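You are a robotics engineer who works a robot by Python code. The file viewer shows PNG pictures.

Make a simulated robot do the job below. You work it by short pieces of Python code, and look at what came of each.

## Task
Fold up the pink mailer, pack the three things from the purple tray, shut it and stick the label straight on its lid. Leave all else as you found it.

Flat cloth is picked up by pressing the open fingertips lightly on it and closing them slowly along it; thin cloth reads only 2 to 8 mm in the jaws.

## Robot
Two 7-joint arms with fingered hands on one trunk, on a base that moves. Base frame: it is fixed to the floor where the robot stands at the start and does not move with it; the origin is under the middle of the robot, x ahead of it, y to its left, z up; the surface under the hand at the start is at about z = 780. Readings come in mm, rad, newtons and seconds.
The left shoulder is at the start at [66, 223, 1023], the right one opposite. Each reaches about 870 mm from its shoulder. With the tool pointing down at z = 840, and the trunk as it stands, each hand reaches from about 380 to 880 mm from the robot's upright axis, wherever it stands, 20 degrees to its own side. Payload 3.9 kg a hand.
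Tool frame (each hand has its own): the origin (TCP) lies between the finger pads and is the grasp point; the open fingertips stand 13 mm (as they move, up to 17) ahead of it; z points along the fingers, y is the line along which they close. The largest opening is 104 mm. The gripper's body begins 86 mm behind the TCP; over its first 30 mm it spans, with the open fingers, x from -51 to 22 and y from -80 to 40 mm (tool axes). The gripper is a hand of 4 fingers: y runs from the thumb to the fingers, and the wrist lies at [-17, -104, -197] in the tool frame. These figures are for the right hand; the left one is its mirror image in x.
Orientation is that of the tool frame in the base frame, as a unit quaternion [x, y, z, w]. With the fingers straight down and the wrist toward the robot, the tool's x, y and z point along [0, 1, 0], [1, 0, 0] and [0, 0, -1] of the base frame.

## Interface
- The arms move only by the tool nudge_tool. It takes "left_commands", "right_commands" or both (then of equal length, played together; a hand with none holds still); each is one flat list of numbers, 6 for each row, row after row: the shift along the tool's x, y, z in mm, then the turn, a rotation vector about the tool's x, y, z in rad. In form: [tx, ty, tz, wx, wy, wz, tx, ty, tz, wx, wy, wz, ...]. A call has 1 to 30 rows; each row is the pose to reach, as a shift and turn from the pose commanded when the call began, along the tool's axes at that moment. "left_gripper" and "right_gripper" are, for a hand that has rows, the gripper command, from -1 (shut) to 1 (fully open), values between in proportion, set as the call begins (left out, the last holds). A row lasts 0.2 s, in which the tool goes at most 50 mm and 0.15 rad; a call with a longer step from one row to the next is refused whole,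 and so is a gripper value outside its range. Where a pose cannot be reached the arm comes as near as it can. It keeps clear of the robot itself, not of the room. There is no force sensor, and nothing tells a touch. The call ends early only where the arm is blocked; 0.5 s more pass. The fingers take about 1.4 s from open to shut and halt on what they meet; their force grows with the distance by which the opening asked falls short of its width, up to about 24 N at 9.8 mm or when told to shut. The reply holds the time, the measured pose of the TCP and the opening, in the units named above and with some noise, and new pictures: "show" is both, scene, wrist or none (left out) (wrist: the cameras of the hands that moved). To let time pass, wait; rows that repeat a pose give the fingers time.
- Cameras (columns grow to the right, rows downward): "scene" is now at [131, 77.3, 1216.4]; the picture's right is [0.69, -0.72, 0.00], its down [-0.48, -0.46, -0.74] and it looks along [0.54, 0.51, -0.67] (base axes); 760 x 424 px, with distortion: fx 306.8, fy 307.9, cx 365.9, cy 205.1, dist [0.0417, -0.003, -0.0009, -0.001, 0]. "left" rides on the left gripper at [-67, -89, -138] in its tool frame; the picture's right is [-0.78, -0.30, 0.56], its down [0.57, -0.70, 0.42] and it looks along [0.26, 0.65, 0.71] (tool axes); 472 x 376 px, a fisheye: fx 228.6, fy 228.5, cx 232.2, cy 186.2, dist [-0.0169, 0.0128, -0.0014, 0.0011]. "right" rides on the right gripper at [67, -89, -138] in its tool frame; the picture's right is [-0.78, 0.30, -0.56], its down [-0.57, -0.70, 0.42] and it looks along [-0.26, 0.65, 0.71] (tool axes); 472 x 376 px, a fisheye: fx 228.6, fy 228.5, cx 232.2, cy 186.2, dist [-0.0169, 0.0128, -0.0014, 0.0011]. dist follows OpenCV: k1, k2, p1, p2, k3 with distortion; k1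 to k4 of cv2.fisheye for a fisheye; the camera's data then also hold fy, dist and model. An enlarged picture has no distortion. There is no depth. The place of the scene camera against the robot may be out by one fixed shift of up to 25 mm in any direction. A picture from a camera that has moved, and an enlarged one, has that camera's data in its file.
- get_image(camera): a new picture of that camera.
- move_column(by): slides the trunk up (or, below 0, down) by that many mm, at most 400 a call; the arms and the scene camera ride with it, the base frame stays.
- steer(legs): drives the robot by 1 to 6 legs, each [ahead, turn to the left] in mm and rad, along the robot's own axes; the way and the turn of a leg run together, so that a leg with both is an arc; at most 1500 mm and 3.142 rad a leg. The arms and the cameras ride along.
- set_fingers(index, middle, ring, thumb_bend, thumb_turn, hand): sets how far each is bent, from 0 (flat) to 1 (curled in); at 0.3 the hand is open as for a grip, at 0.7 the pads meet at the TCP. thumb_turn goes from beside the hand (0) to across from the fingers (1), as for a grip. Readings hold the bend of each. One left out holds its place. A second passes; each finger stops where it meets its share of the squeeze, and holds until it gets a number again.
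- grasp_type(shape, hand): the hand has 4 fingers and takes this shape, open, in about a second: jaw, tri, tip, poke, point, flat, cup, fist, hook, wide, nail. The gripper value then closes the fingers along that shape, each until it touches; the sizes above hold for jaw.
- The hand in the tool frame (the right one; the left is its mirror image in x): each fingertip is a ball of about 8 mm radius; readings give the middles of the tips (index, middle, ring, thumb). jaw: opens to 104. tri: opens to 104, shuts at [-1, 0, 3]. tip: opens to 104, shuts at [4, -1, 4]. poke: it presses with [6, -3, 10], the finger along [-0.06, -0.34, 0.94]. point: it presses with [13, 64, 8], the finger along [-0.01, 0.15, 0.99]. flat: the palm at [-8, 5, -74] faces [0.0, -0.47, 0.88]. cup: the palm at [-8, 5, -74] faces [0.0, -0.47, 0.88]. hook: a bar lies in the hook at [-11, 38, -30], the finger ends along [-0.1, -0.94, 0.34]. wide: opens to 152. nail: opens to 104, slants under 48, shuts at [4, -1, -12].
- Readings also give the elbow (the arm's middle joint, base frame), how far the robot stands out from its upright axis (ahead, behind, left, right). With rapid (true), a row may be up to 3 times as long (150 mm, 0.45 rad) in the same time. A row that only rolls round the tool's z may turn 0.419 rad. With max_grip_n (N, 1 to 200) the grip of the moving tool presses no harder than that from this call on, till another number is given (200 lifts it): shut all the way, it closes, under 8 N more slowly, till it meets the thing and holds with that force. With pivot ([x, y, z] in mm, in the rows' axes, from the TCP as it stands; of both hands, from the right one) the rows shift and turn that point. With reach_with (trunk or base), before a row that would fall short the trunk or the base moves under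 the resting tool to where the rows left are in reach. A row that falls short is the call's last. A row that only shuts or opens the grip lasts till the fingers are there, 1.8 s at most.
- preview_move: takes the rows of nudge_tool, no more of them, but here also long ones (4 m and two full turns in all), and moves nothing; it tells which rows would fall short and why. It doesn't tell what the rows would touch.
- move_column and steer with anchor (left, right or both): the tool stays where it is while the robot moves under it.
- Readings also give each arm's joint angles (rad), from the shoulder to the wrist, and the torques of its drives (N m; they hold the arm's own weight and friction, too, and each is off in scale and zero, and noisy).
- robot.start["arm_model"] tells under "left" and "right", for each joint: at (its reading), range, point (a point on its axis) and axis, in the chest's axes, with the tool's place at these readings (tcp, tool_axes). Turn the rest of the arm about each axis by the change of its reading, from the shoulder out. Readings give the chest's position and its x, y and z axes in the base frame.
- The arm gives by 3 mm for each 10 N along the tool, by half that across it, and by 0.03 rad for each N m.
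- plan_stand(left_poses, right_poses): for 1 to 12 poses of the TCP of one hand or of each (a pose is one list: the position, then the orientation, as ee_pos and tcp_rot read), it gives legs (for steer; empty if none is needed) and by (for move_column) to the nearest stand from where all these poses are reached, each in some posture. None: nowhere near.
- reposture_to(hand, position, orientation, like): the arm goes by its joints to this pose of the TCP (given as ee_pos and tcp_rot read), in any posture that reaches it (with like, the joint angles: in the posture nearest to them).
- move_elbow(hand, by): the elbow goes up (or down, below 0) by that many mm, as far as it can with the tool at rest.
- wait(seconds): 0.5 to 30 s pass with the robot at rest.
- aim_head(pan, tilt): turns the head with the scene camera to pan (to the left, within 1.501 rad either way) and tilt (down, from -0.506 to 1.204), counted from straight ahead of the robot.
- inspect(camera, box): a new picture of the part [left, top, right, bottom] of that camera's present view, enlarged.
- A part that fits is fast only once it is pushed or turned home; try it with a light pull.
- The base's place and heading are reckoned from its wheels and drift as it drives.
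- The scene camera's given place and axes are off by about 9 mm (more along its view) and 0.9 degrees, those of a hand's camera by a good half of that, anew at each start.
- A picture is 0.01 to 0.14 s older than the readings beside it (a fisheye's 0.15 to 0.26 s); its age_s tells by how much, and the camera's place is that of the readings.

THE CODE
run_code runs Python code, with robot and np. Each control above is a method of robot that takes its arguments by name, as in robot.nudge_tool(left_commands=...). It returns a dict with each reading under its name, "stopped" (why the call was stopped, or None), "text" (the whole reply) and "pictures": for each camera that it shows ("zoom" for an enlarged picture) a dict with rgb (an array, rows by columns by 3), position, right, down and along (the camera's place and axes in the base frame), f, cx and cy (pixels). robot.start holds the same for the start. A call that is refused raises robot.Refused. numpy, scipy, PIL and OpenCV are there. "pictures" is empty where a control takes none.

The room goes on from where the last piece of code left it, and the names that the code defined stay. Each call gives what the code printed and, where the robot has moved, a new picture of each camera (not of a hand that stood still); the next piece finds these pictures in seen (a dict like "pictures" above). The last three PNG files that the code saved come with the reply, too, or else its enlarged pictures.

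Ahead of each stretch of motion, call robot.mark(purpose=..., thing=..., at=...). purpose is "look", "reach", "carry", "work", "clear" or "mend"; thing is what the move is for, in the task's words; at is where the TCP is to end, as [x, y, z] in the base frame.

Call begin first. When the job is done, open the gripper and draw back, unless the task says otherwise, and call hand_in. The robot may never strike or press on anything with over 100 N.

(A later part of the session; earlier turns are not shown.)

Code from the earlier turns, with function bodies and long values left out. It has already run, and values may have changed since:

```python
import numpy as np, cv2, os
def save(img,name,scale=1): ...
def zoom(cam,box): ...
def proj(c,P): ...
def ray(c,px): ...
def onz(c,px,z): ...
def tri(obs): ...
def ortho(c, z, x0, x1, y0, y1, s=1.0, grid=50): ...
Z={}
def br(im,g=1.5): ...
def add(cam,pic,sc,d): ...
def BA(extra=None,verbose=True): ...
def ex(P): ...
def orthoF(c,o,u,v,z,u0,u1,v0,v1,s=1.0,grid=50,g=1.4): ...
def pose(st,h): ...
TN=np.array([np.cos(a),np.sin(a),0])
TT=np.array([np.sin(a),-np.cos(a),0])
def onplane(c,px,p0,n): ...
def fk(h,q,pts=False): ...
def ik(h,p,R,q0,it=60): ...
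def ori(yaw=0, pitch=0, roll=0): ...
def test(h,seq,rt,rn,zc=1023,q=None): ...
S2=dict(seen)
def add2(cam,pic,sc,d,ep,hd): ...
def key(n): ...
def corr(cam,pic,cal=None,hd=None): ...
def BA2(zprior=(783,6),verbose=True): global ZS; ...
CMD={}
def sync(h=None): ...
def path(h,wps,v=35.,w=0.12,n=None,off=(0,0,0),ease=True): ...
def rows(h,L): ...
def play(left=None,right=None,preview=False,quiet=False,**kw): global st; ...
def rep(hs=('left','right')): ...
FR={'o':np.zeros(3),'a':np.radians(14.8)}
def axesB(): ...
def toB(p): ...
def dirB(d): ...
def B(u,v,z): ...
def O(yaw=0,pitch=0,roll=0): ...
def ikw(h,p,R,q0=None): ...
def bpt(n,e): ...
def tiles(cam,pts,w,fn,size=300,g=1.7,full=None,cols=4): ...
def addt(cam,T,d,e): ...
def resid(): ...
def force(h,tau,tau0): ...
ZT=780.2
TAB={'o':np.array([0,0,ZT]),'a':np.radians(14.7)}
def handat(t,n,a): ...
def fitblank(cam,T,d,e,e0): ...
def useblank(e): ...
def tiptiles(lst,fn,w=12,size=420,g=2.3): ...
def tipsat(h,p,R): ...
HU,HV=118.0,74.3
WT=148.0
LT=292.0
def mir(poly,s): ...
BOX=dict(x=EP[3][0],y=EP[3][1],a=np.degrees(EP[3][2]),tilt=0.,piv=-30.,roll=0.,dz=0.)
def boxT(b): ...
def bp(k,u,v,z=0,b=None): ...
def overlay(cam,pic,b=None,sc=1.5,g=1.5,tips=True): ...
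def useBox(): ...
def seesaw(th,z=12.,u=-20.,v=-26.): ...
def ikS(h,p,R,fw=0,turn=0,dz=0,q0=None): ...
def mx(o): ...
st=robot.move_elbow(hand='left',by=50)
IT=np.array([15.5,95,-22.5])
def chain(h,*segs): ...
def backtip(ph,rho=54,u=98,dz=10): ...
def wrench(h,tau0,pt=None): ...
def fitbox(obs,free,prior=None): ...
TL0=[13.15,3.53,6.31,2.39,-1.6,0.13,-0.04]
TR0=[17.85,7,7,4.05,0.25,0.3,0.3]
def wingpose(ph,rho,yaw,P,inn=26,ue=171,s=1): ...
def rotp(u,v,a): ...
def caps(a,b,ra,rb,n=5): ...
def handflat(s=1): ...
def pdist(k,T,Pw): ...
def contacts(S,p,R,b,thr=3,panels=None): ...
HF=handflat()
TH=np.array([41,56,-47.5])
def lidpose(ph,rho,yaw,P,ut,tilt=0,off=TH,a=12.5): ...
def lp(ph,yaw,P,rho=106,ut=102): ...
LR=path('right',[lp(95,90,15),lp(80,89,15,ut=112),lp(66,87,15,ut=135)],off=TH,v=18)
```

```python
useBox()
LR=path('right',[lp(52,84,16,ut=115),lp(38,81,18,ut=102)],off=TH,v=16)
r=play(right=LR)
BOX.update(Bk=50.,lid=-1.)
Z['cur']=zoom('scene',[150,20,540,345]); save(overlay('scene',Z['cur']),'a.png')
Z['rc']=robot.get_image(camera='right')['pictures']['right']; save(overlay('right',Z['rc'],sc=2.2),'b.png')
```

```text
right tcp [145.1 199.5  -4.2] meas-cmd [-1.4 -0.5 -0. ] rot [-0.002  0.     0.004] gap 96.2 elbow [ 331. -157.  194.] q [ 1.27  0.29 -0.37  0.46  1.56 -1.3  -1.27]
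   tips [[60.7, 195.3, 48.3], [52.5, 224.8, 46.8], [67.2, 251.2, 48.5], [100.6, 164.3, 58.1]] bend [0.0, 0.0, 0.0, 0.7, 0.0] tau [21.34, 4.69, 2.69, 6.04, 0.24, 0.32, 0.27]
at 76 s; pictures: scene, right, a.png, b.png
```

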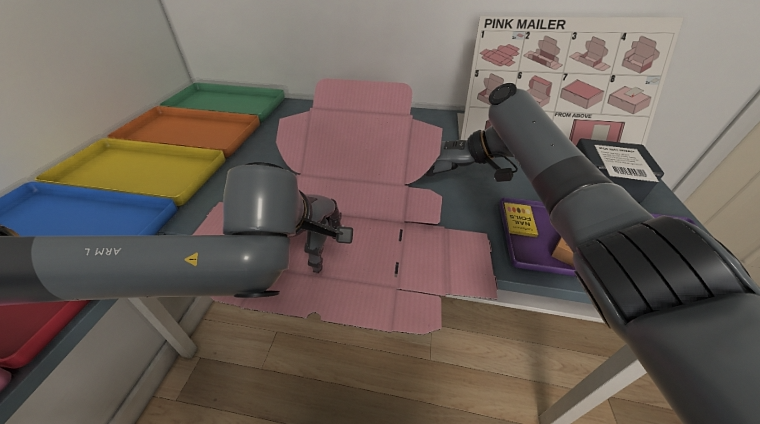

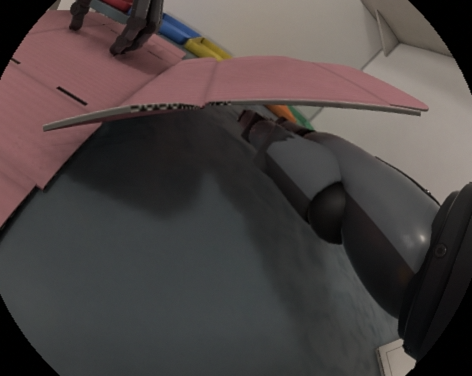

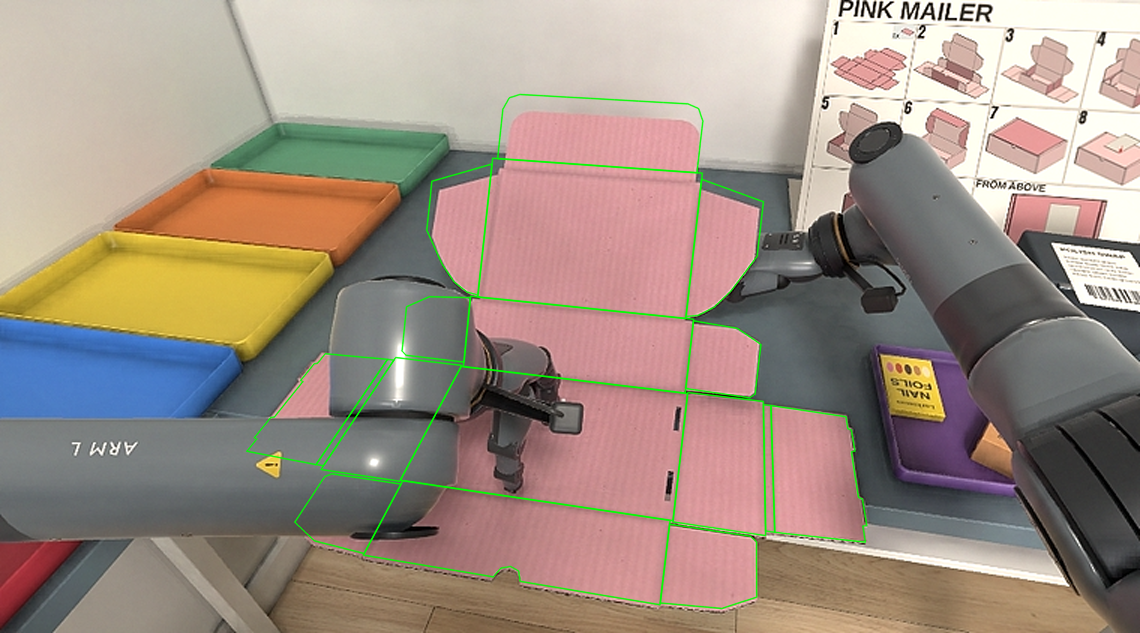

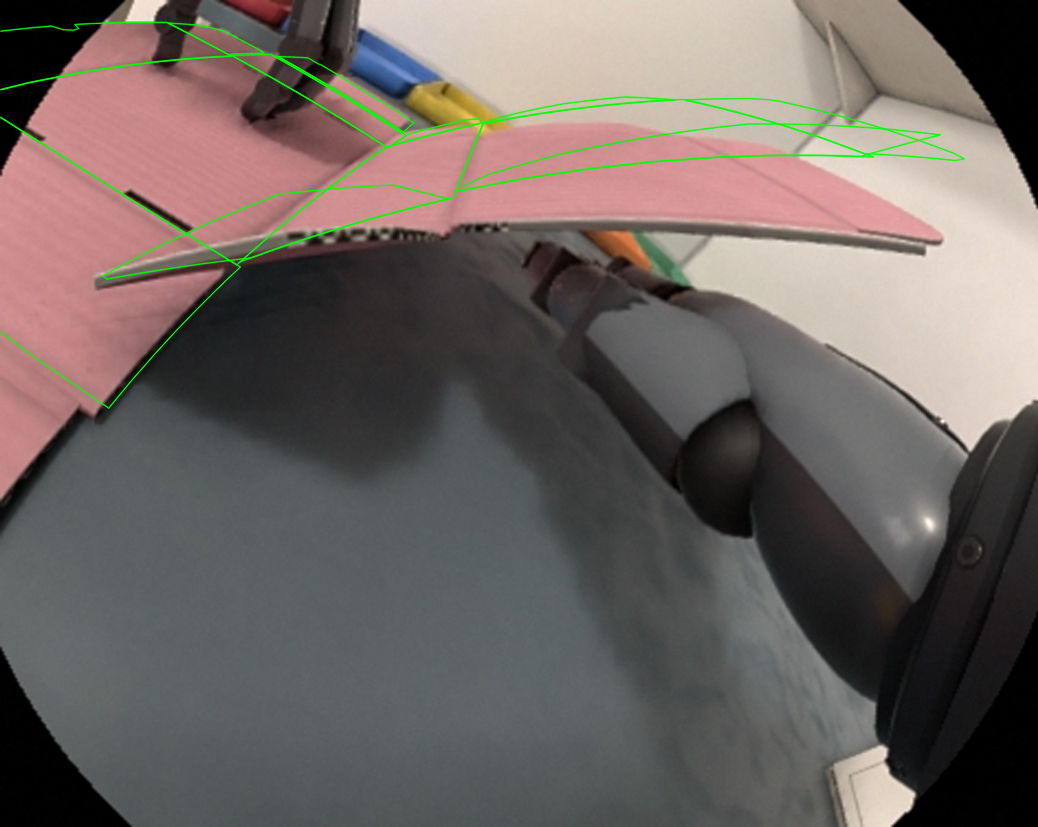

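```python
BOX.update(Bk=44.)
Z['rz']=zoom('right',[195,75,335,165]); save(br(Z['rz']['rgb'],2.6),'b.png',1.6)
fitbox([('scene',Z['cur'],1.5,{('floor',111.6,39.2):(677,419),('floor',111.6,-39.2):(669,485),('iR',268.9,-67.8):(866,541),('Bk',107.8,WT):(686,318),('lid',107.8,LT):(697,181),('lid',-107.8,LT):(500,167),('wR',171,263.5):(758,210),('wL',-171,263.5):(439,187),('wL',-171,212):(433,232),('eBR',184.6,130):(759,346),('iL',-268.9,68.6):(323,353)}),
('right',Z['rc'],2.2,{('eBR',184.6,83):(97,277),('Bk',-107.8,WT):(480,130),('Bk',115.6,WT):(447,234),('wR',171,263.5):(926,246)})],['x','y','a','Bk','lid','eBR','wR'])
save(overlay('scene',Z['cur']),'a.png')
print(contacts(HF,*pose(st,'right'),BOX,12))
```

```text
{'x': 241.8, 'y': 426.2, 'a': 14.7, 'Bk': 44.6, 'lid': -3.1, 'eBR': 18.7, 'wR': 11.3} origin in frame [-0.6 -0.8] rms 1.52
{('thumb', 'wR'): (-2.4, [151, 192, -14]), ('thumb', 'lid'): (4.3, [118, 181, -14]), ('palm', 'wR'): (10.0, [163, 216, -28])}
at 76 s; pictures: b.png, a.png
```

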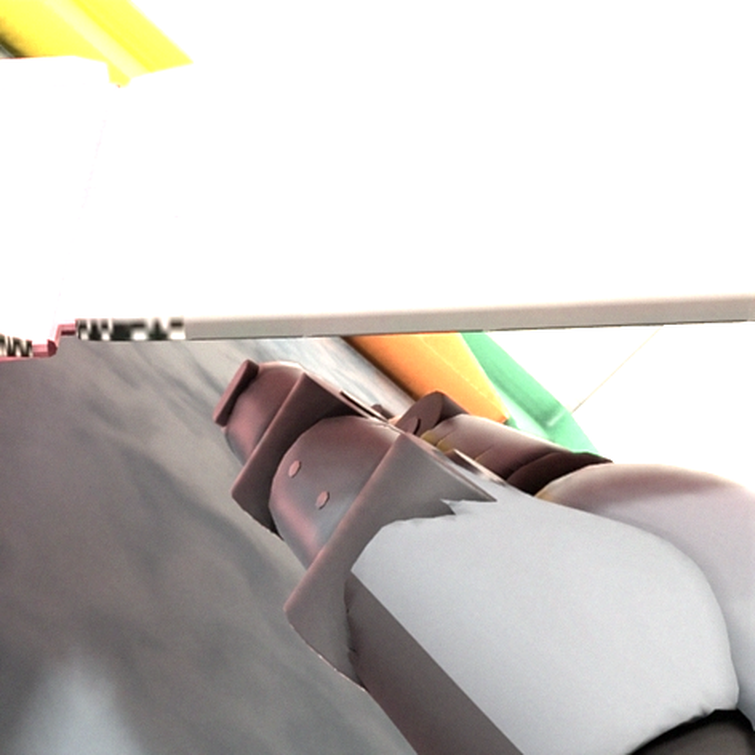

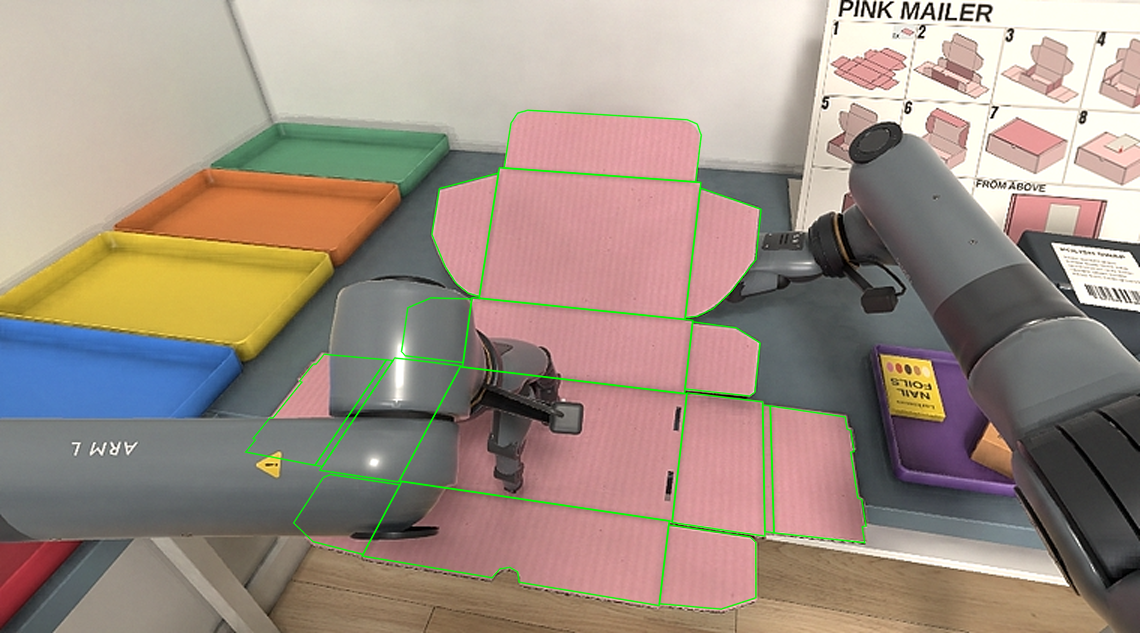

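```python
useBox(); BOX.update(eBR=19.,wR=12.)
def handjaw(h,tips=None):
    s=1 if h=='right' else -1; tips=np.array(tips if tips is not None else st[h+'_fingertips'],float)*[s,1,1]; S=[]
    for nm,m,t in zip(['index','middle','ring'],[(14,29,-80),(-11,33,-80),(-35,29,-80)],tips[:3]):
        m=np.array(m,float); d=t-m; Ln=np.linalg.norm(d); full=97 if nm=='middle' else 89
        bul=np.sqrt(max(0,(full/2)**2-(Ln/2)**2))*0.8; nrm=np.array([0,d[2],-d[1]])/Ln
        mid=m+d*0.52+nrm*bul; S+=[(nm,p,r) for p,r in caps(m,mid,11,10)+caps(mid,t,10,8.5)]
    m=np.array([5,-31,-96.]); t=tips[3]; d=t-m; Ln=np.linalg.norm(d); bul=np.sqrt(max(0,53**2-(Ln/2)**2))*0.6; nrm=np.array([0,-d[2],d[1]])/Ln
    mid=m+d*0.5+nrm*bul; S+=[('thumb',p,r) for p,r in caps(m,mid,14,13)+caps(mid,t,13,9.5)]
    for x in [10,-11,-33]: S+=[('palm',p,r) for p,r in caps((x,18,-88),(x*0.6-5,-40,-120),14,18,6)]
    S+=[('flange',np.array([-17,-56,-135.]),40),('cam',np.array([67,-98,-150.]),20),('wrist',np.array([-17,-104,-197.]),58)]
    return [(n,p*[s,1,1],r) for n,p,r in S]
HL=handjaw('left',[[-10.5,42,4.3],[11.4,43,4.2],[33,43,-0.2],[0,-43,3.3]])
pl,Rl=B(-238,12,15),O(-30)
print(ikw('left',pl,Rl)[1],toB(ikw('left',pl,Rl)[3]))
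for ph in range(60,180,15):
    b=dict(BOX); b.update(Bk=ph,lid=5); print(ph,contacts(HL,pl,Rl,b,12,['Bk','lid','tuck','wL','eBL']))
def lp2(ph,yaw,P,rho,ut):
    b=dict(BOX); b.update(Bk=ph,lid=0); R=O(yaw,-P)
    p=bp('lid',ut,HV+rho,-12.5,b)-R@TH
    Rk,tk=boxT(b)['Bk']; q=Rk.T@(p+R@IT-tk)
    if q[2]>-11.5: p=p+Rk[:,2]*(-11.5-q[2])
    return p+R@TH,R,b
PL=[(50,82,16,106,80),(65,85,15,106,70),(80,88,15,106,70),(95,90,15,106,70),(110,90,15,104,70),(125,90,14,100,70),(140,90,12,96,70),(155,90,10,92,70),(165,90,10,90,70),(175,90,10,88,70)]
for a in PL:
    p,R,b=lp2(*a); p=p-R@TH; print(a,np.round(toB(p+R@IT)),ikw('right',p,R)[1].round(1),contacts(HF,p,R,b,2))
```

```text
5.48914383552641e-13 [-383.807 -404.672  290.49 ]
60 {('index', 'table'): (np.float64(2.2),), ('middle', 'table'): (np.float64(2.3),), ('ring', 'table'): (np.float64(6.7),), ('thumb', 'table'): (np.float64(2.2),)}
75 {('index', 'table'): (np.float64(2.2),), ('middle', 'table'): (np.float64(2.3),), ('ring', 'table'): (np.float64(6.7),), ('thumb', 'table'): (np.float64(2.2),)}
90 {('index', 'table'): (np.float64(2.2),), ('middle', 'table'): (np.float64(2.3),), ('ring', 'table'): (np.float64(6.7),), ('thumb', 'table'): (np.float64(2.2),)}
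105 {('index', 'table'): (np.float64(2.2),), ('middle', 'table'): (np.float64(2.3),), ('ring', 'table'): (np.float64(6.7),), ('thumb', 'table'): (np.float64(2.2),)}
120 {('index', 'eBL'): (10.1, [-205, 132, 0]), ('index', 'table'): (np.float64(2.2),), ('middle', 'table'): (np.float64(2.3),), ('ring', 'table'): (np.float64(6.7),), ('thumb', 'table'): (np.float64(2.2),)}
135 {('index', 'eBL'): (11.6, [-205, 123, -7]), ('index', 'table'): (np.float64(2.2),), ('middle', 'table'): (np.float64(2.3),), ('ring', 'table'): (np.float64(6.7),), ('thumb', 'table'): (np.float64(2.2),)}
150 {('index', 'table'): (np.float64(2.2),), ('middle', 'table'): (np.float64(2.3),), ('ring', 'table'): (np.float64(6.7),), ('thumb', 'table'): (np.float64(2.2),)}
165 {('index', 'table'): (np.float64(2.2),), ('middle', 'table'): (np.float64(2.3),), ('ring', 'table'): (np.float64(6.7),), ('thumb', 'table'): (np.float64(2.2),)}
(50, 82, 16, 106, 80) [ 40. 183.  63.] 0.0 {('index', 'wR'): (1.8, [115, 213, -16]), ('thumb', 'wR'): (-13.0, [131, 197, -1]), ('thumb', 'lid'): (-11.0, [101, 185, -1]), ('palm', 'wR'): (0.3, [128, 218, -17])}
(65, 85, 15, 106, 70) [ 28. 160.  80.] 0.0 {('thumb', 'wR'): (-11.6, [112, 199, -4]), ('thumb', 'lid'): (-12.0, [106, 196, -3])}
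(80, 88, 15, 106, 70) [ 27. 132.  91.] 0.0 {('thumb', 'lid'): (-7.2, [92, 191, -7]), ('thumb', 'wR'): (-5.3, [104, 198, -9])}
(95, 90, 15, 106, 70) [ 26. 103.  96.] 0.0 {('thumb', 'lid'): (-3.5, [92, 192, -10]), ('thumb', 'wR'): (0.4, [103, 198, -14])}
(110, 90, 15, 104, 70) [26. 76. 91.] 0.0 {('thumb', 'lid'): (-0.5, [92, 190, -14])}
(125, 90, 14, 100, 70) [26. 53. 77.] 0.0 {('thumb', 'lid'): (0.0, [70, 174, -13])}
(140, 90, 12, 96, 70) [27. 34. 58.] 0.0 {('thumb', 'lid'): (0.0, [70, 170, -13])}
(155, 90, 10, 92, 70) [27. 24. 39.] 0.0 {('index', 'Bk'): (0.4, [27, 136, -12])}
(165, 90, 10, 90, 70) [27. 19. 30.] 0.0 {('index', 'Bk'): (0.5, [27, 135, -12])}
(175, 90, 10, 88, 70) [27. 14. 20.] 0.0 {('index', 'Bk'): (0.5, [27, 135, -12]), ('middle', 'Bk'): (1.7, [16, 109, -13])}
at 76 s; pictures: none, as the robot has not moved
```

```python
p0=toB(CMD['left'][0])
LL=path('left',[(B(p0[0],p0[1],26),O(0)),(B(-120,-15,42),O(-14)),(B(-228,10,34),O(-29)),(B(-238,12,20),O(-30)),(B(-238,12,4),O(-30))],v=34)
robot.mark(purpose='reach',thing='pink mailer: left side flap, to hold it',at=list(np.round(B(-238,12,15))))
r=play(left=LL,left_gripper=0.35)
PL=[(50,82,16,106,98),(65,85,15,106,92),(80,88,15,106,85),(95,90,15,106,80),(110,90,15,104,78),(130,90,14,100,75)]
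LR=path('right',[lp2(*a)[:2] for a in PL],off=TH,v=14)
robot.mark(purpose='work',thing='pink mailer: back wall',at=list(np.round(LR[-1][0])))
r=play(right=LR); rep(['left'])
BOX.update(Bk=125.,lid=10.)
Z['cur']=zoom('scene',[150,90,540,380]); save(overlay('scene',Z['cur']),'a.png')
Z['rc']=robot.get_image(camera='right')['pictures']['right']; save(overlay('right',Z['rc'],sc=2.2),'b.png')
Z['lc']=robot.get_image(camera='left')['pictures']['left']; save(overlay('left',Z['lc'],sc=2.2),'c.png')
```

```text
left tcp [-236.    14.    13.6] meas-cmd [2.  2.  9.6] rot [ 0.019 -0.005 -0.007] gap 102.3 elbow [-383. -403.  293.] q [ 0.82  1.69 -1.    2.    1.67 -0.65 -0.04]
   tips [[-196.3, 57.7, 11.0], [-215.6, 70.5, 11.7], [-236.4, 83.0, 13.5], [-265.6, -36.8, 11.5]] bend [0.32, 0.31, 0.31, 0.35, 0.98] tau [6.07, 6.5, 3.07, -1.45, -0.66, -0.54, -0.06]
right tcp [118.9  61.   27.2] meas-cmd [ 1.   0.4 -0.7] rot [-0.006  0.009 -0.002] gap 96.2 elbow [ 430. -213.   91.] q [ 0.8   0.51 -0.44  1.57  1.5  -1.38 -0.75]
   tips [[33.0, 44.4, 74.6], [20.6, 72.4, 72.3], [30.9, 100.7, 74.6], [75.8, 21.2, 86.7]] bend [0.0, 0.0, 0.0, 0.7, 0.0] tau [15.24, 3.36, 5.24, 5.71, 0.33, 0.16, 0.12]
left tcp [-236.7   13.6   12.4] meas-cmd [1.3 1.6 8.4] rot [ 0.005 -0.002 -0.013] gap 95.0 elbow [-384. -399.  297.] q [ 0.87  1.69 -1.05  2.    1.69 -0.66 -0.06]
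   tips [[-199.2, 52.6, 8.0], [-216.8, 67.9, 8.9], [-236.8, 82.6, 11.4], [-266.4, -30.2, 9.3]] bend [0.34, 0.32, 0.3, 0.34, 1.0] tau [6.03, 6.5, 3.13, -2.02, -0.5, -0.45, 0.04]
at 82 s; pictures: scene, right, left, a.png, b.png, c.png
```

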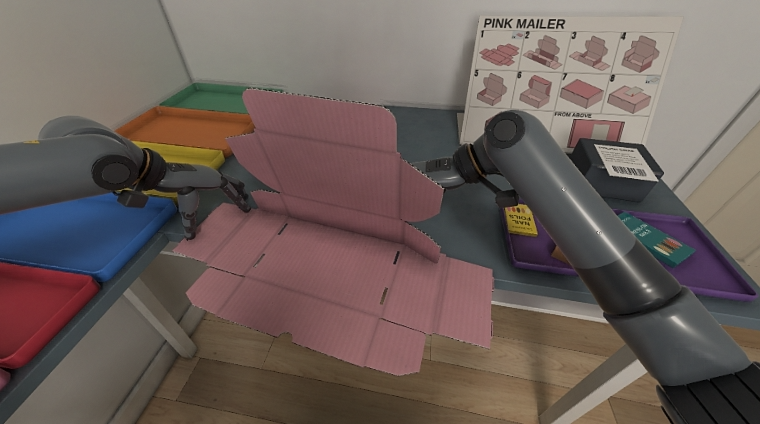

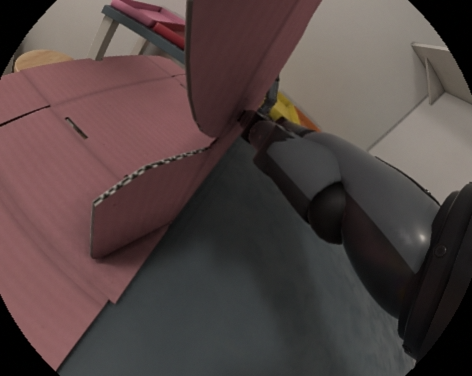

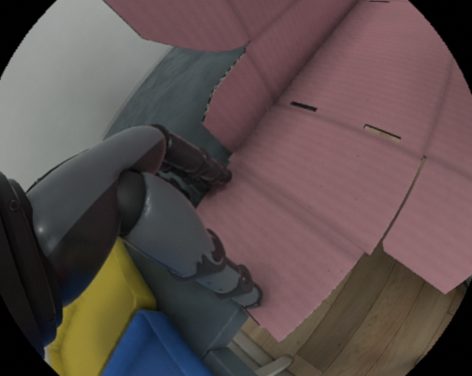

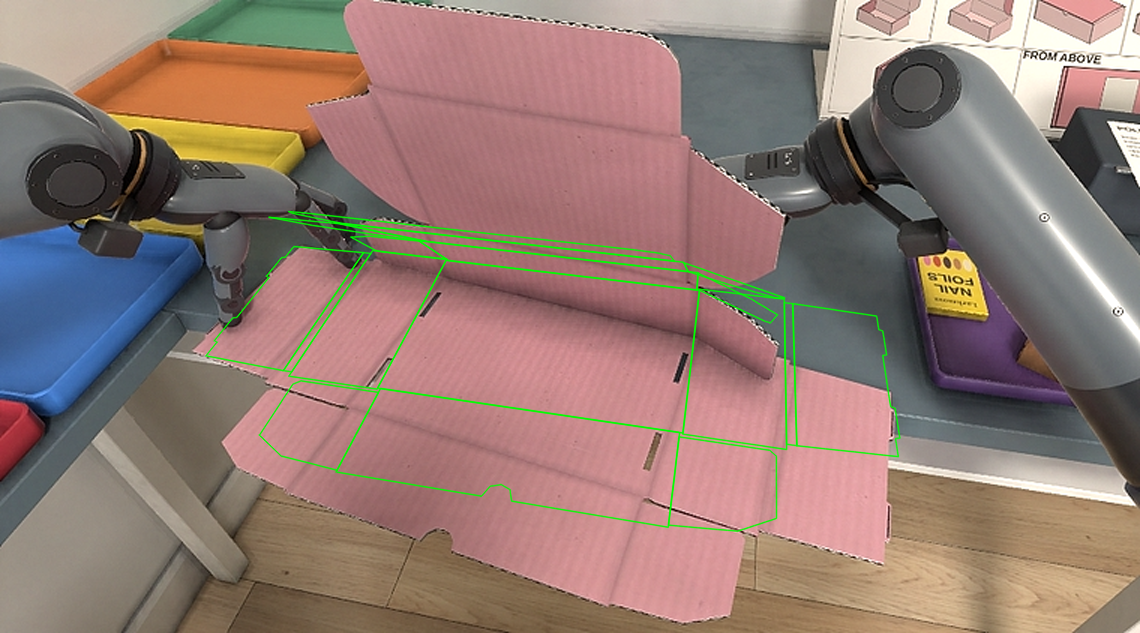

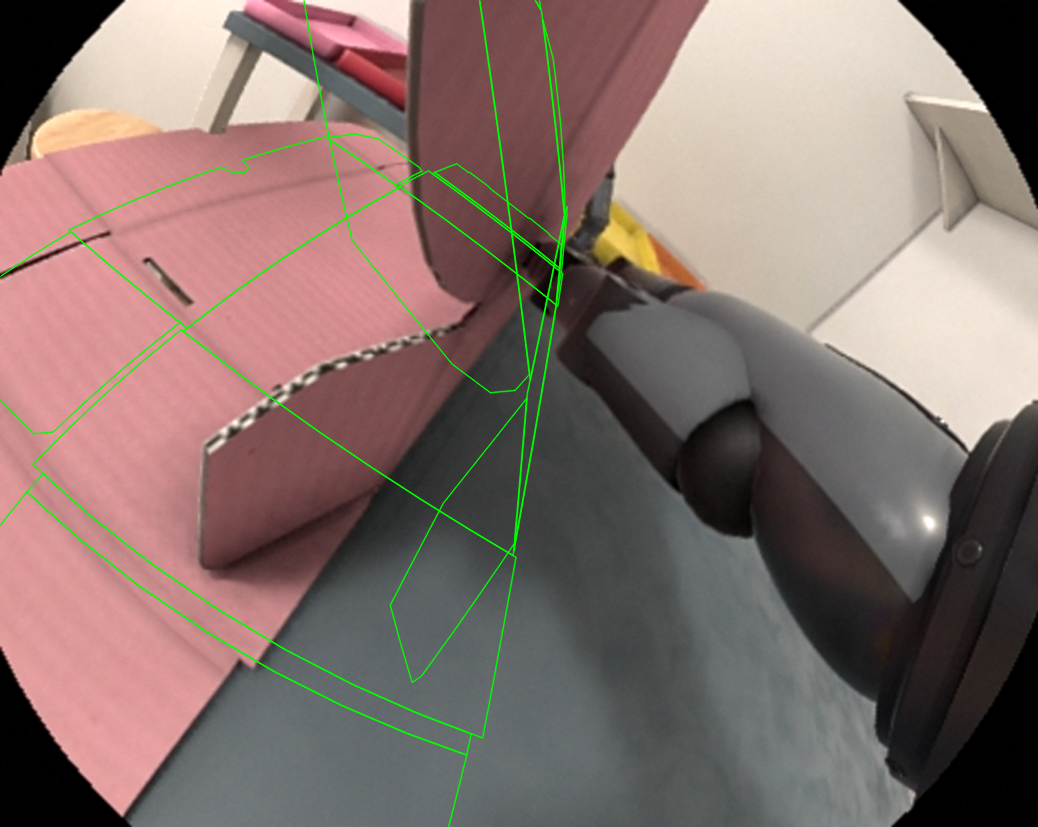

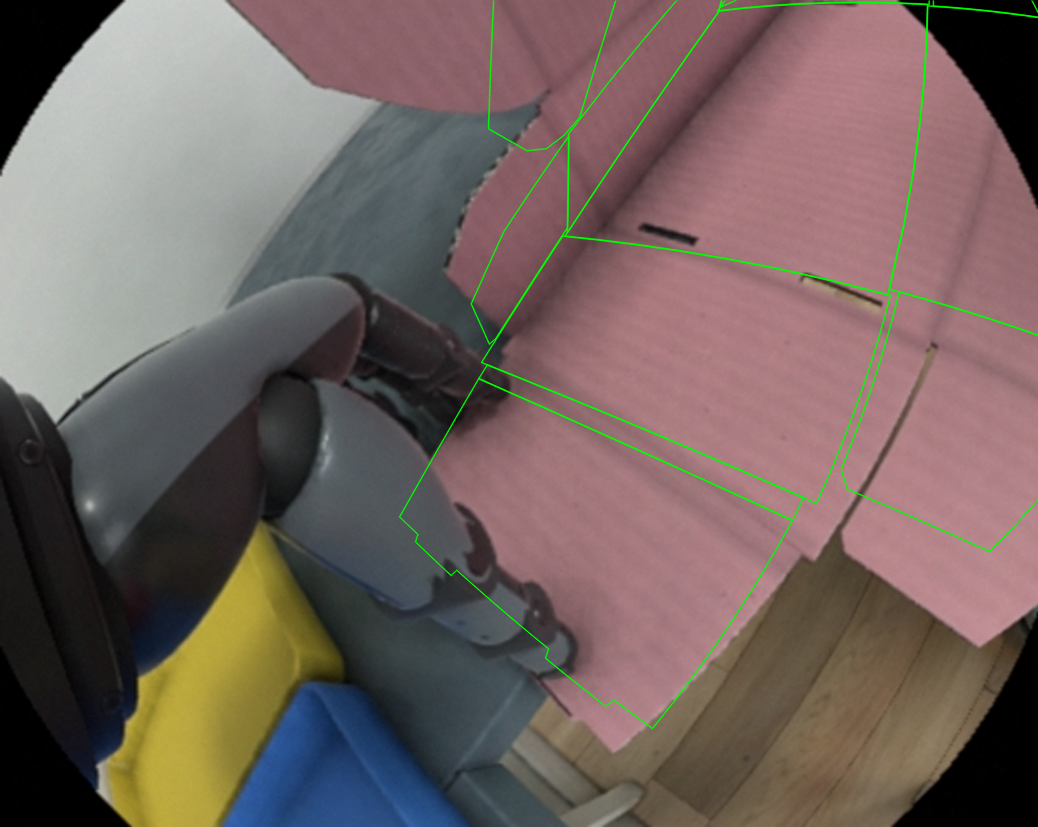

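```python
BOX.update(Bk=100.,lid=8.)
fitbox([('scene',Z['cur'],1.5,{('floor',111.6,39.2):(681,367),('floor',111.6,-39.2):(652,451),('floor',-111.6,39.2):(431,304),('floor',-111.6,-39.2):(379,372),('iR',268.9,-67.8):(884,561),('iR',268.9,68.6):(887,391),('F',0,-136):(438,531),('eFL',-184.6,-128.4):(222,442),('eFR',184.6,-128.4):(728,614),('lid',107.8,LT):(690,138),('lid',-107.8,LT):(368,85),('wR',171,263.5):(785,216),('wL',-171,263.5):(308,106),('eBR',184.6,130):(777,345),('iL',-268.9,-67.8):(191,350)}),
('right',Z['rc'],2.2,{('eBR',184.6,130):(204,444),('eBR',184.6,83):(199,555),('oR',191.8,75.8):(255,664)}),
('left',Z['lc'],2.2,{('eBL',-184.6,130):(446,270),('wL',-171,212):(313,83),('floor',-111.6,39.2):(669,234)})],['x','y','a','tilt','Bk','lid','eBR','wR'])
save(overlay('scene',Z['cur']),'a.png')
BOX0=dict(BOX); BOX0.update(x=FR['o'][0],y=FR['o'][1],a=np.degrees(FR['a']))
```

```text
{'x': 202.8, 'y': 422.7, 'a': 6.1, 'tilt': -0.2, 'Bk': 100.0, 'lid': 1.7, 'eBR': 20.4, 'wR': 16.8} origin in frame [ -6.5 -38.6] rms 1.24
at 82 s; pictures: a.png
```

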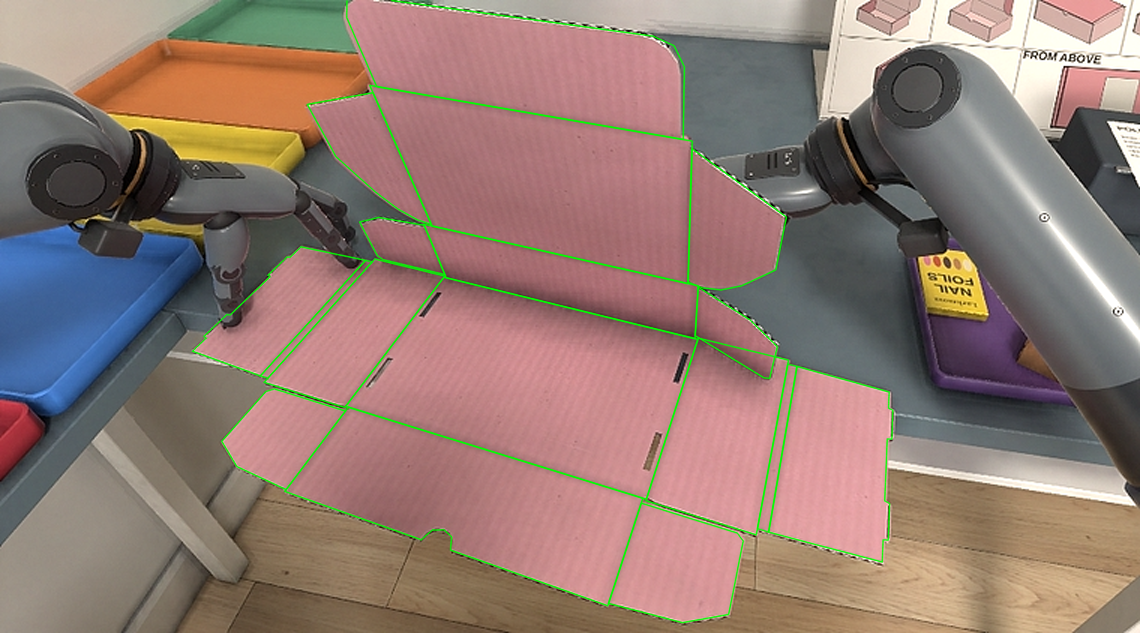

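```python
BOXnow=dict(BOX); BOX.update(BOX0); useBox()
LR=path('right',[lp2(*a)[:2] for a in [(100,90,15,104,80),(70,86,15,106,90),(38,81,18,106,100)]],off=TH,v=26)
BOX.update(BOXnow)
robot.mark(purpose='mend',thing='pink mailer',at=list(np.round(B(10,-35,-20))))
r=play(right=LR,quiet=True)
p0=toB(CMD['left'][0])
LL=path('left',[(B(p0[0],p0[1],28),O(-30)),(B(-170,-30,45),O(-29,-3)),(B(-60,-90,30),O(-26,-8))],v=36)
r=play(left=LL,quiet=True)
st=robot.grasp_type(shape='flat',hand='left'); rep(); print(st['left_fingertips'])
BOX.update(Bk=45.,lid=-2.,wR=12.)
Z['cur']=zoom('scene',[150,60,540,380]); save(overlay('scene',Z['cur']),'a.png')
```

```text
STOPPED stopped in row 1 (left hand): the arm was blocked; the commanded pose is now the measured one
time_s: 87.8
left_ee_pos: [195.2, 662.3, 793.2]
left_tcp_rot: [0.796, 0.606, 0.006, -0.004]
left_finger_gap: 105.3
left_shape: wide
left_bend: [0.32, 0.31, 0.3, 0.35, 0.98]
left_fingertips: [[-11.9, 58.0, 2.5], [11.2, 59.2, 4.4], [35.3, 59.2, 1.4], [-0.2, -58.2, 2.4]]
left_joint angles: [0.22, 1.025, -0.026, 1.955, 1.203, -1.295, -0.131]
left_joint torques: [11.25, 7.94, 5.77, 5.54, -0.97, 0.51, 0
left tcp [-240.3   15.    13. ] meas-cmd [-180.3  105.   -17. ] rot [-0.117  0.075 -0.072] gap 0.1 elbow [-350. -401.  100.] q [ 0.22  1.02 -0.03  1.96  1.2  -1.3  -0.13]
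   tips [[-180.5, 86.1, 31.8], [-198.0, 110.0, 29.4], [-226.2, 114.9, 32.9], [-172.4, 35.7, 58.5]] bend [0.02, 0.02, 0.04, 0.35, 0.04] tau [11.76, 7.43, 6.03, 5.6, -0.83, 0.57, 0.06]
right tcp [144.6 201.1  -8.1] meas-cmd [ 0.1  0.9 -3.3] rot [-0.001 -0.002 -0.001] gap 96.2 elbow [ 337. -155.  190.] q [ 1.26  0.3  -0.39  0.48  1.57 -1.29 -1.26]
   tips [[60.0, 197.3, 44.2], [52.0, 226.9, 42.7], [66.8, 253.2, 44.5], [100.2, 166.7, 53.7]] bend [0.0, 0.0, 0.0, 0.7, 0.0] tau [20.79, 5.58, 1.87, 6.13, 0.35, 0.27, 0.24]
[[-15.7, 91.6, -18.9], [11.4, 103.4, -16.1], [38.3, 93.5, -19.3], [-47.7, 52.1, -46.0]]
at 89 s; pictures: scene, right, left, a.png
```

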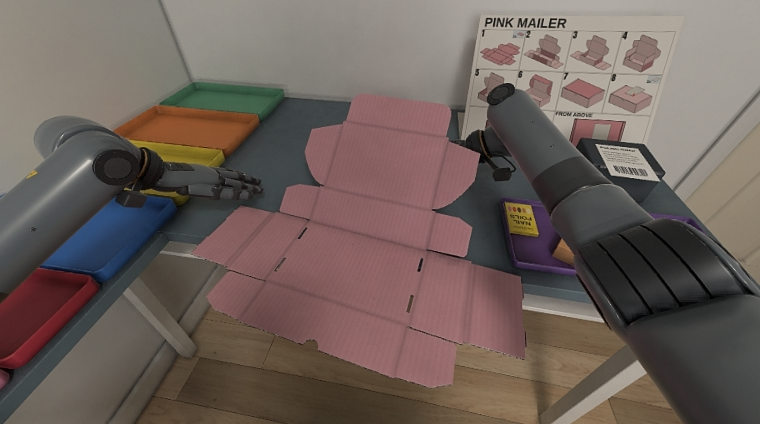

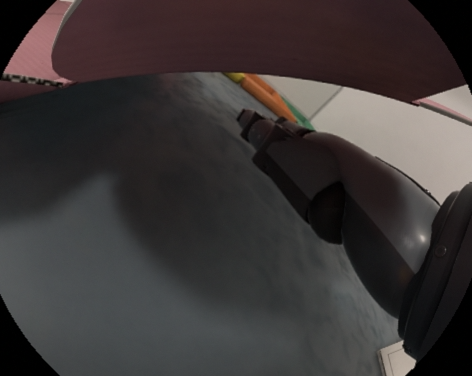

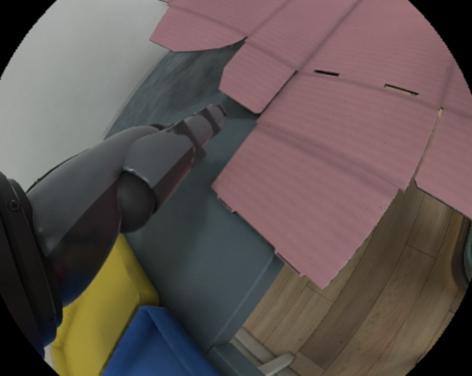

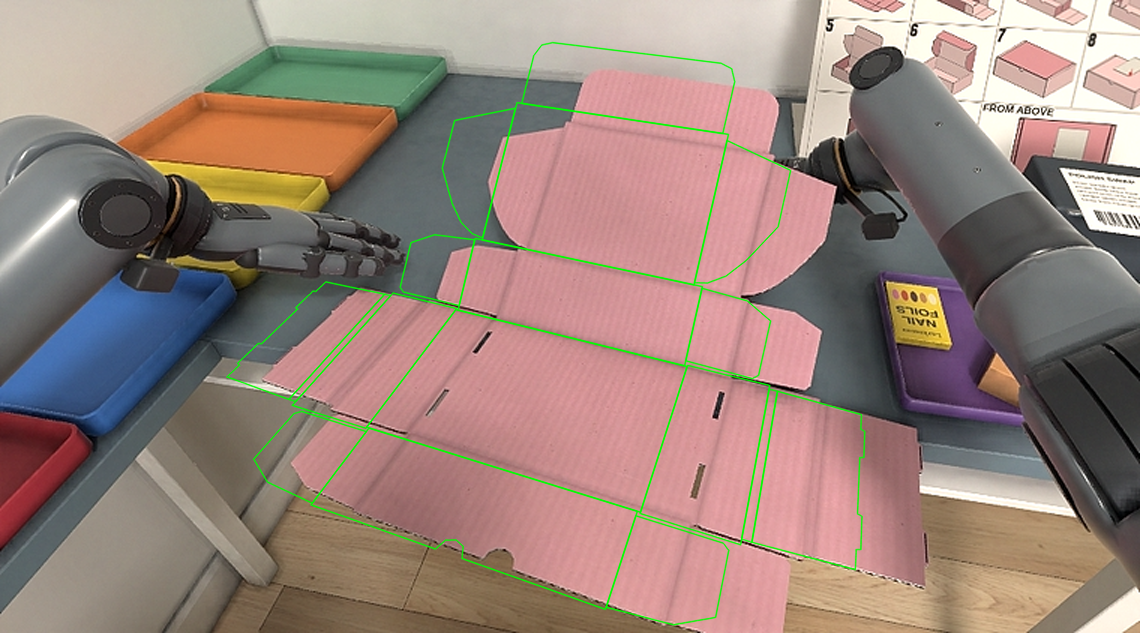

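```python
print(r['text']); sync('left')
cur=robot.get_image(camera='scene')['pictures']['scene']
FR.update(TAB)
a1=orthoF(corr('scene',cur),np.zeros(3),TT,TN,ZT+35,-1100,-550,-150,900,0.9,100)
a0_=orthoF(corr('scene',S2['scene']),np.zeros(3),TT,TN,ZT+35,-1100,-550,-150,900,0.9,100)
save(np.hstack([a0_,a1]),'a.png')
t,Rt,P,A=fk('left',st['left_joint angles'],True); C=np.array(st['chest axes']); cp=np.array(st['chest position'])
print([np.round(toB(cp+p@C)) for p in P]); useBox()
```

```text
time_s: 87.8
left_ee_pos: [195.2, 662.3, 793.2]
left_tcp_rot: [0.796, 0.606, 0.006, -0.004]
left_finger_gap: 105.3
left_shape: wide
left_bend: [0.32, 0.31, 0.3, 0.35, 0.98]
left_fingertips: [[-11.9, 58.0, 2.5], [11.2, 59.2, 4.4], [35.3, 59.2, 1.4], [-0.2, -58.2, 2.4]]
left_joint angles: [0.22, 1.025, -0.026, 1.955, 1.203, -1.295, -0.131]
left_joint torques: [11.25, 7.94, 5.77, 5.54, -0.97, 0.51, 0.0]
left_elbow: [-234.9, 663.2, 880.6]
right_ee_pos: [473.2, 337.4, 772.5]
right_tcp_rot: [-0.049, 0.987, 0.155, -0.008]
right_finger_gap: 96.2
right_shape: flat
right_bend: [0.0, 0.0, 0.0, 0.7, 0.0]
right_fingertips: [[17.1, 95.0, -24.3], [-10.9, 106.5, -19.1], [-39.2, 97.1, -24.0], [41.0, 55.6, -47.0]]
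right_joint angles: [1.262, 0.298, -0.391, 0.485, 1.567, -1.29, -1.257]
right_joint torques: [20.6, 5.85, 2.47, 6.62, 0.36, 0.28, 0.24]
right_elbow: [178.0, 61.2, 970.4]
left joints allow a turn about the tool's z of: [2.967, -2.793]
trunk travel left (down, up): [-474.0, 466.0]
robot x, y, heading: [-249.0, 174.9, 0.297]
stands out: [802.0, 236.0, 544.0, 299.0]
chest position: [-246.5, 173.0, 1020.3]
chest axes: [[0.9579, 0.287, -0.0002], [-0.287, 0.9579, -0.0001], [0.0002, 0.0001, 1.0]]
head pan, tilt: [0.15, 0.721]
stopped in row 1 (left hand): the arm was blocked; the commanded pose is now the measured one
[array([-386., -130.,  240.]), array([-455., -128.,  241.]), array([-529., -116.,  197.]), array([-701.,  -60.,  101.]), array([-685.,   48.,  129.]), array([-657.,  273.,  209.]), array([-641.,  302.,  165.])]
at 89 s; pictures: a.png
```

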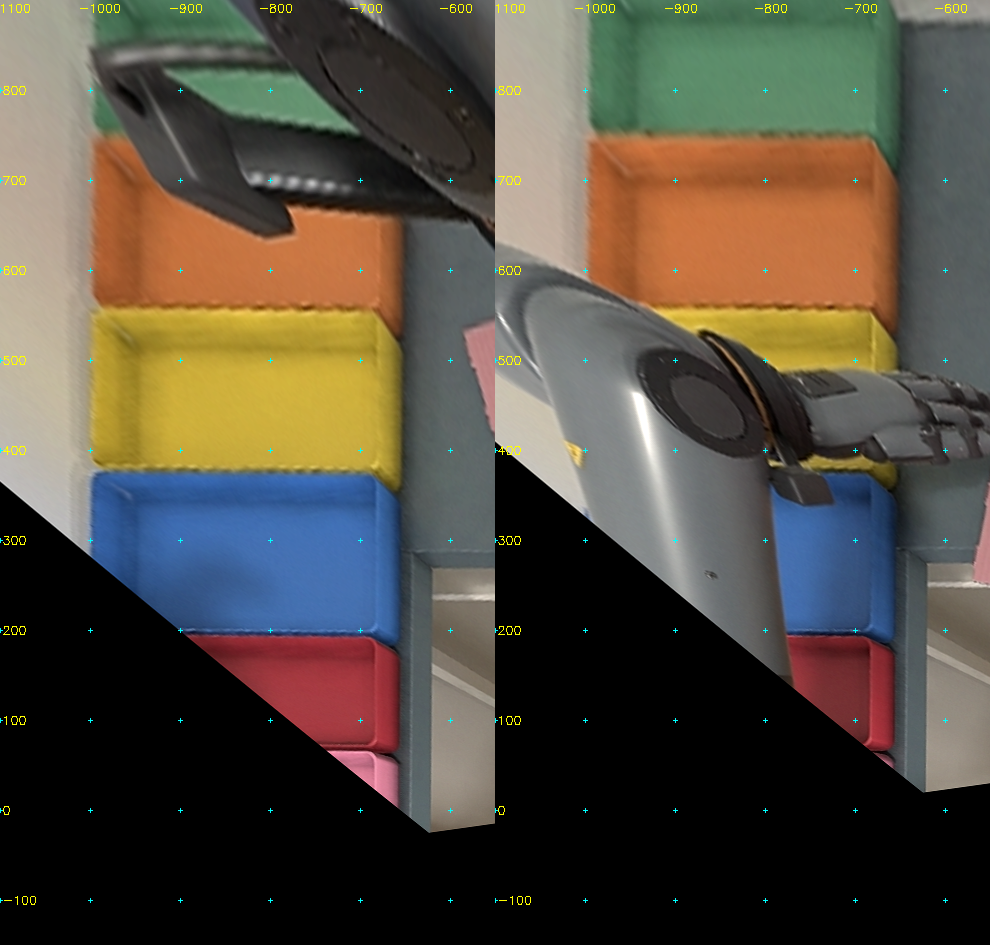

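```python
fitbox([('scene',Z['cur'],1.5,{('floor',111.6,39.2):(718.5,405),('floor',111.6,-39.2):(698,481),('floor',-111.6,39.2):(482,342),('floor',-111.6,-39.2):(437,402),('iR',268.9,-67.8):(925,583),('iR',268.9,68.6):(917,427),('F',0,-136):(499,549),('eFL',-184.6,-128.4):(291,463),('lid',107.8,LT):(773,154),('lid',-107.8,LT):(566,121),('wR',171,263.5):(837,187),('wL',-171,263.5):(503,137),('eBR',184.6,130):(822,330),('iL',-268.9,-67.8):(262,381),('iL',-268.9,68.6):(350,294)})],['x','y','a','Bk','lid','eBR','wR'])
save(overlay('scene',Z['cur']),'a.png')
BOXnow=dict(BOX); BOX.update(BOX0)
for dz in [50,80]:
    for a in [(40,74,18,100,100),(50,78,16,100,98),(65,84,15,104,92),(130,90,14,100,75),(175,90,10,88,75)]:
        p,R,b=lp2(*a); q,e,er,el,m=ikS('right',p-R@TH,R,0,0,dz); print(dz,a,round(e,1),round(q[3],2))
    q,e,er,el,m=ikS('right',*CMD['right'],0,0,dz); print('now',round(e,1),round(q[3],2))
    MTL=np.array([10.5,106,-20.]); R=O(-25,-10); q,e,er,el,m=ikS('left',B(55,50,11)-R@MTL,R,0,0,dz); print('left',round(e,1),np.round(q,2),toB(el))
BOX.update(BOXnow)
```

```text
{'x': 209.0, 'y': 383.5, 'a': 5.8, 'Bk': 36.0, 'lid': -2.0, 'eBR': 10.3, 'wR': 10.4} origin in frame [39.7  2. ] rms 3.81
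50 (40, 74, 18, 100, 100) 0.0 1.17
50 (50, 78, 16, 100, 98) 0.0 1.17
50 (65, 84, 15, 104, 92) 0.0 1.18
50 (130, 90, 14, 100, 75) 0.0 1.69
50 (175, 90, 10, 88, 75) 0.0 1.77
now 4.8 0.37
left 0.0 [-0.01  0.77 -0.59  2.38  0.37 -1.04  0.35] [-221.234 -458.197   70.527]
80 (40, 74, 18, 100, 100) 0.0 1.1
80 (50, 78, 16, 100, 98) 0.0 1.11
80 (65, 84, 15, 104, 92) 0.0 1.13
80 (130, 90, 14, 100, 75) 0.0 1.65
80 (175, 90, 10, 88, 75) 0.0 1.72
now 15.6 0.55
left 0.0 [-0.04  0.75 -0.62  2.32  0.32 -0.97  0.33] [-214.518 -467.133   95.635]
at 89 s; pictures: a.png
```

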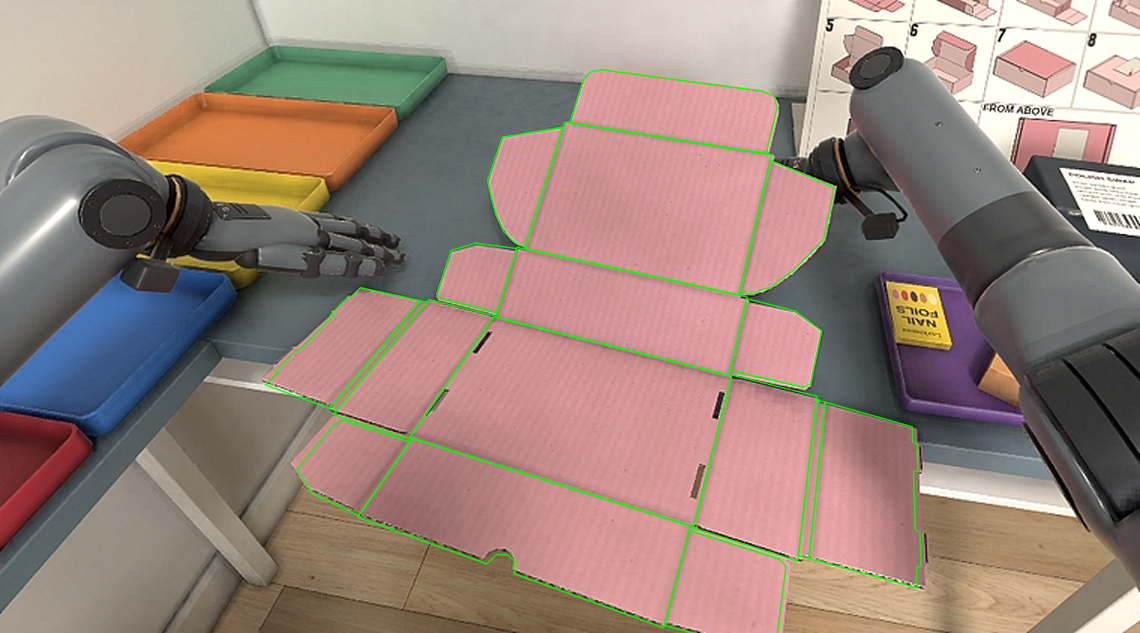

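```python
Z['cur']=zoom('scene',[180,85,545,400]); save(br(Z['cur']['rgb']),'a.png',1.8)
Z['lc']=zoom('left',[140,0,460,300]); save(br(Z['lc']['rgb']),'b.png',2)
```

```text
at 89 s; pictures: a.png, b.png
```

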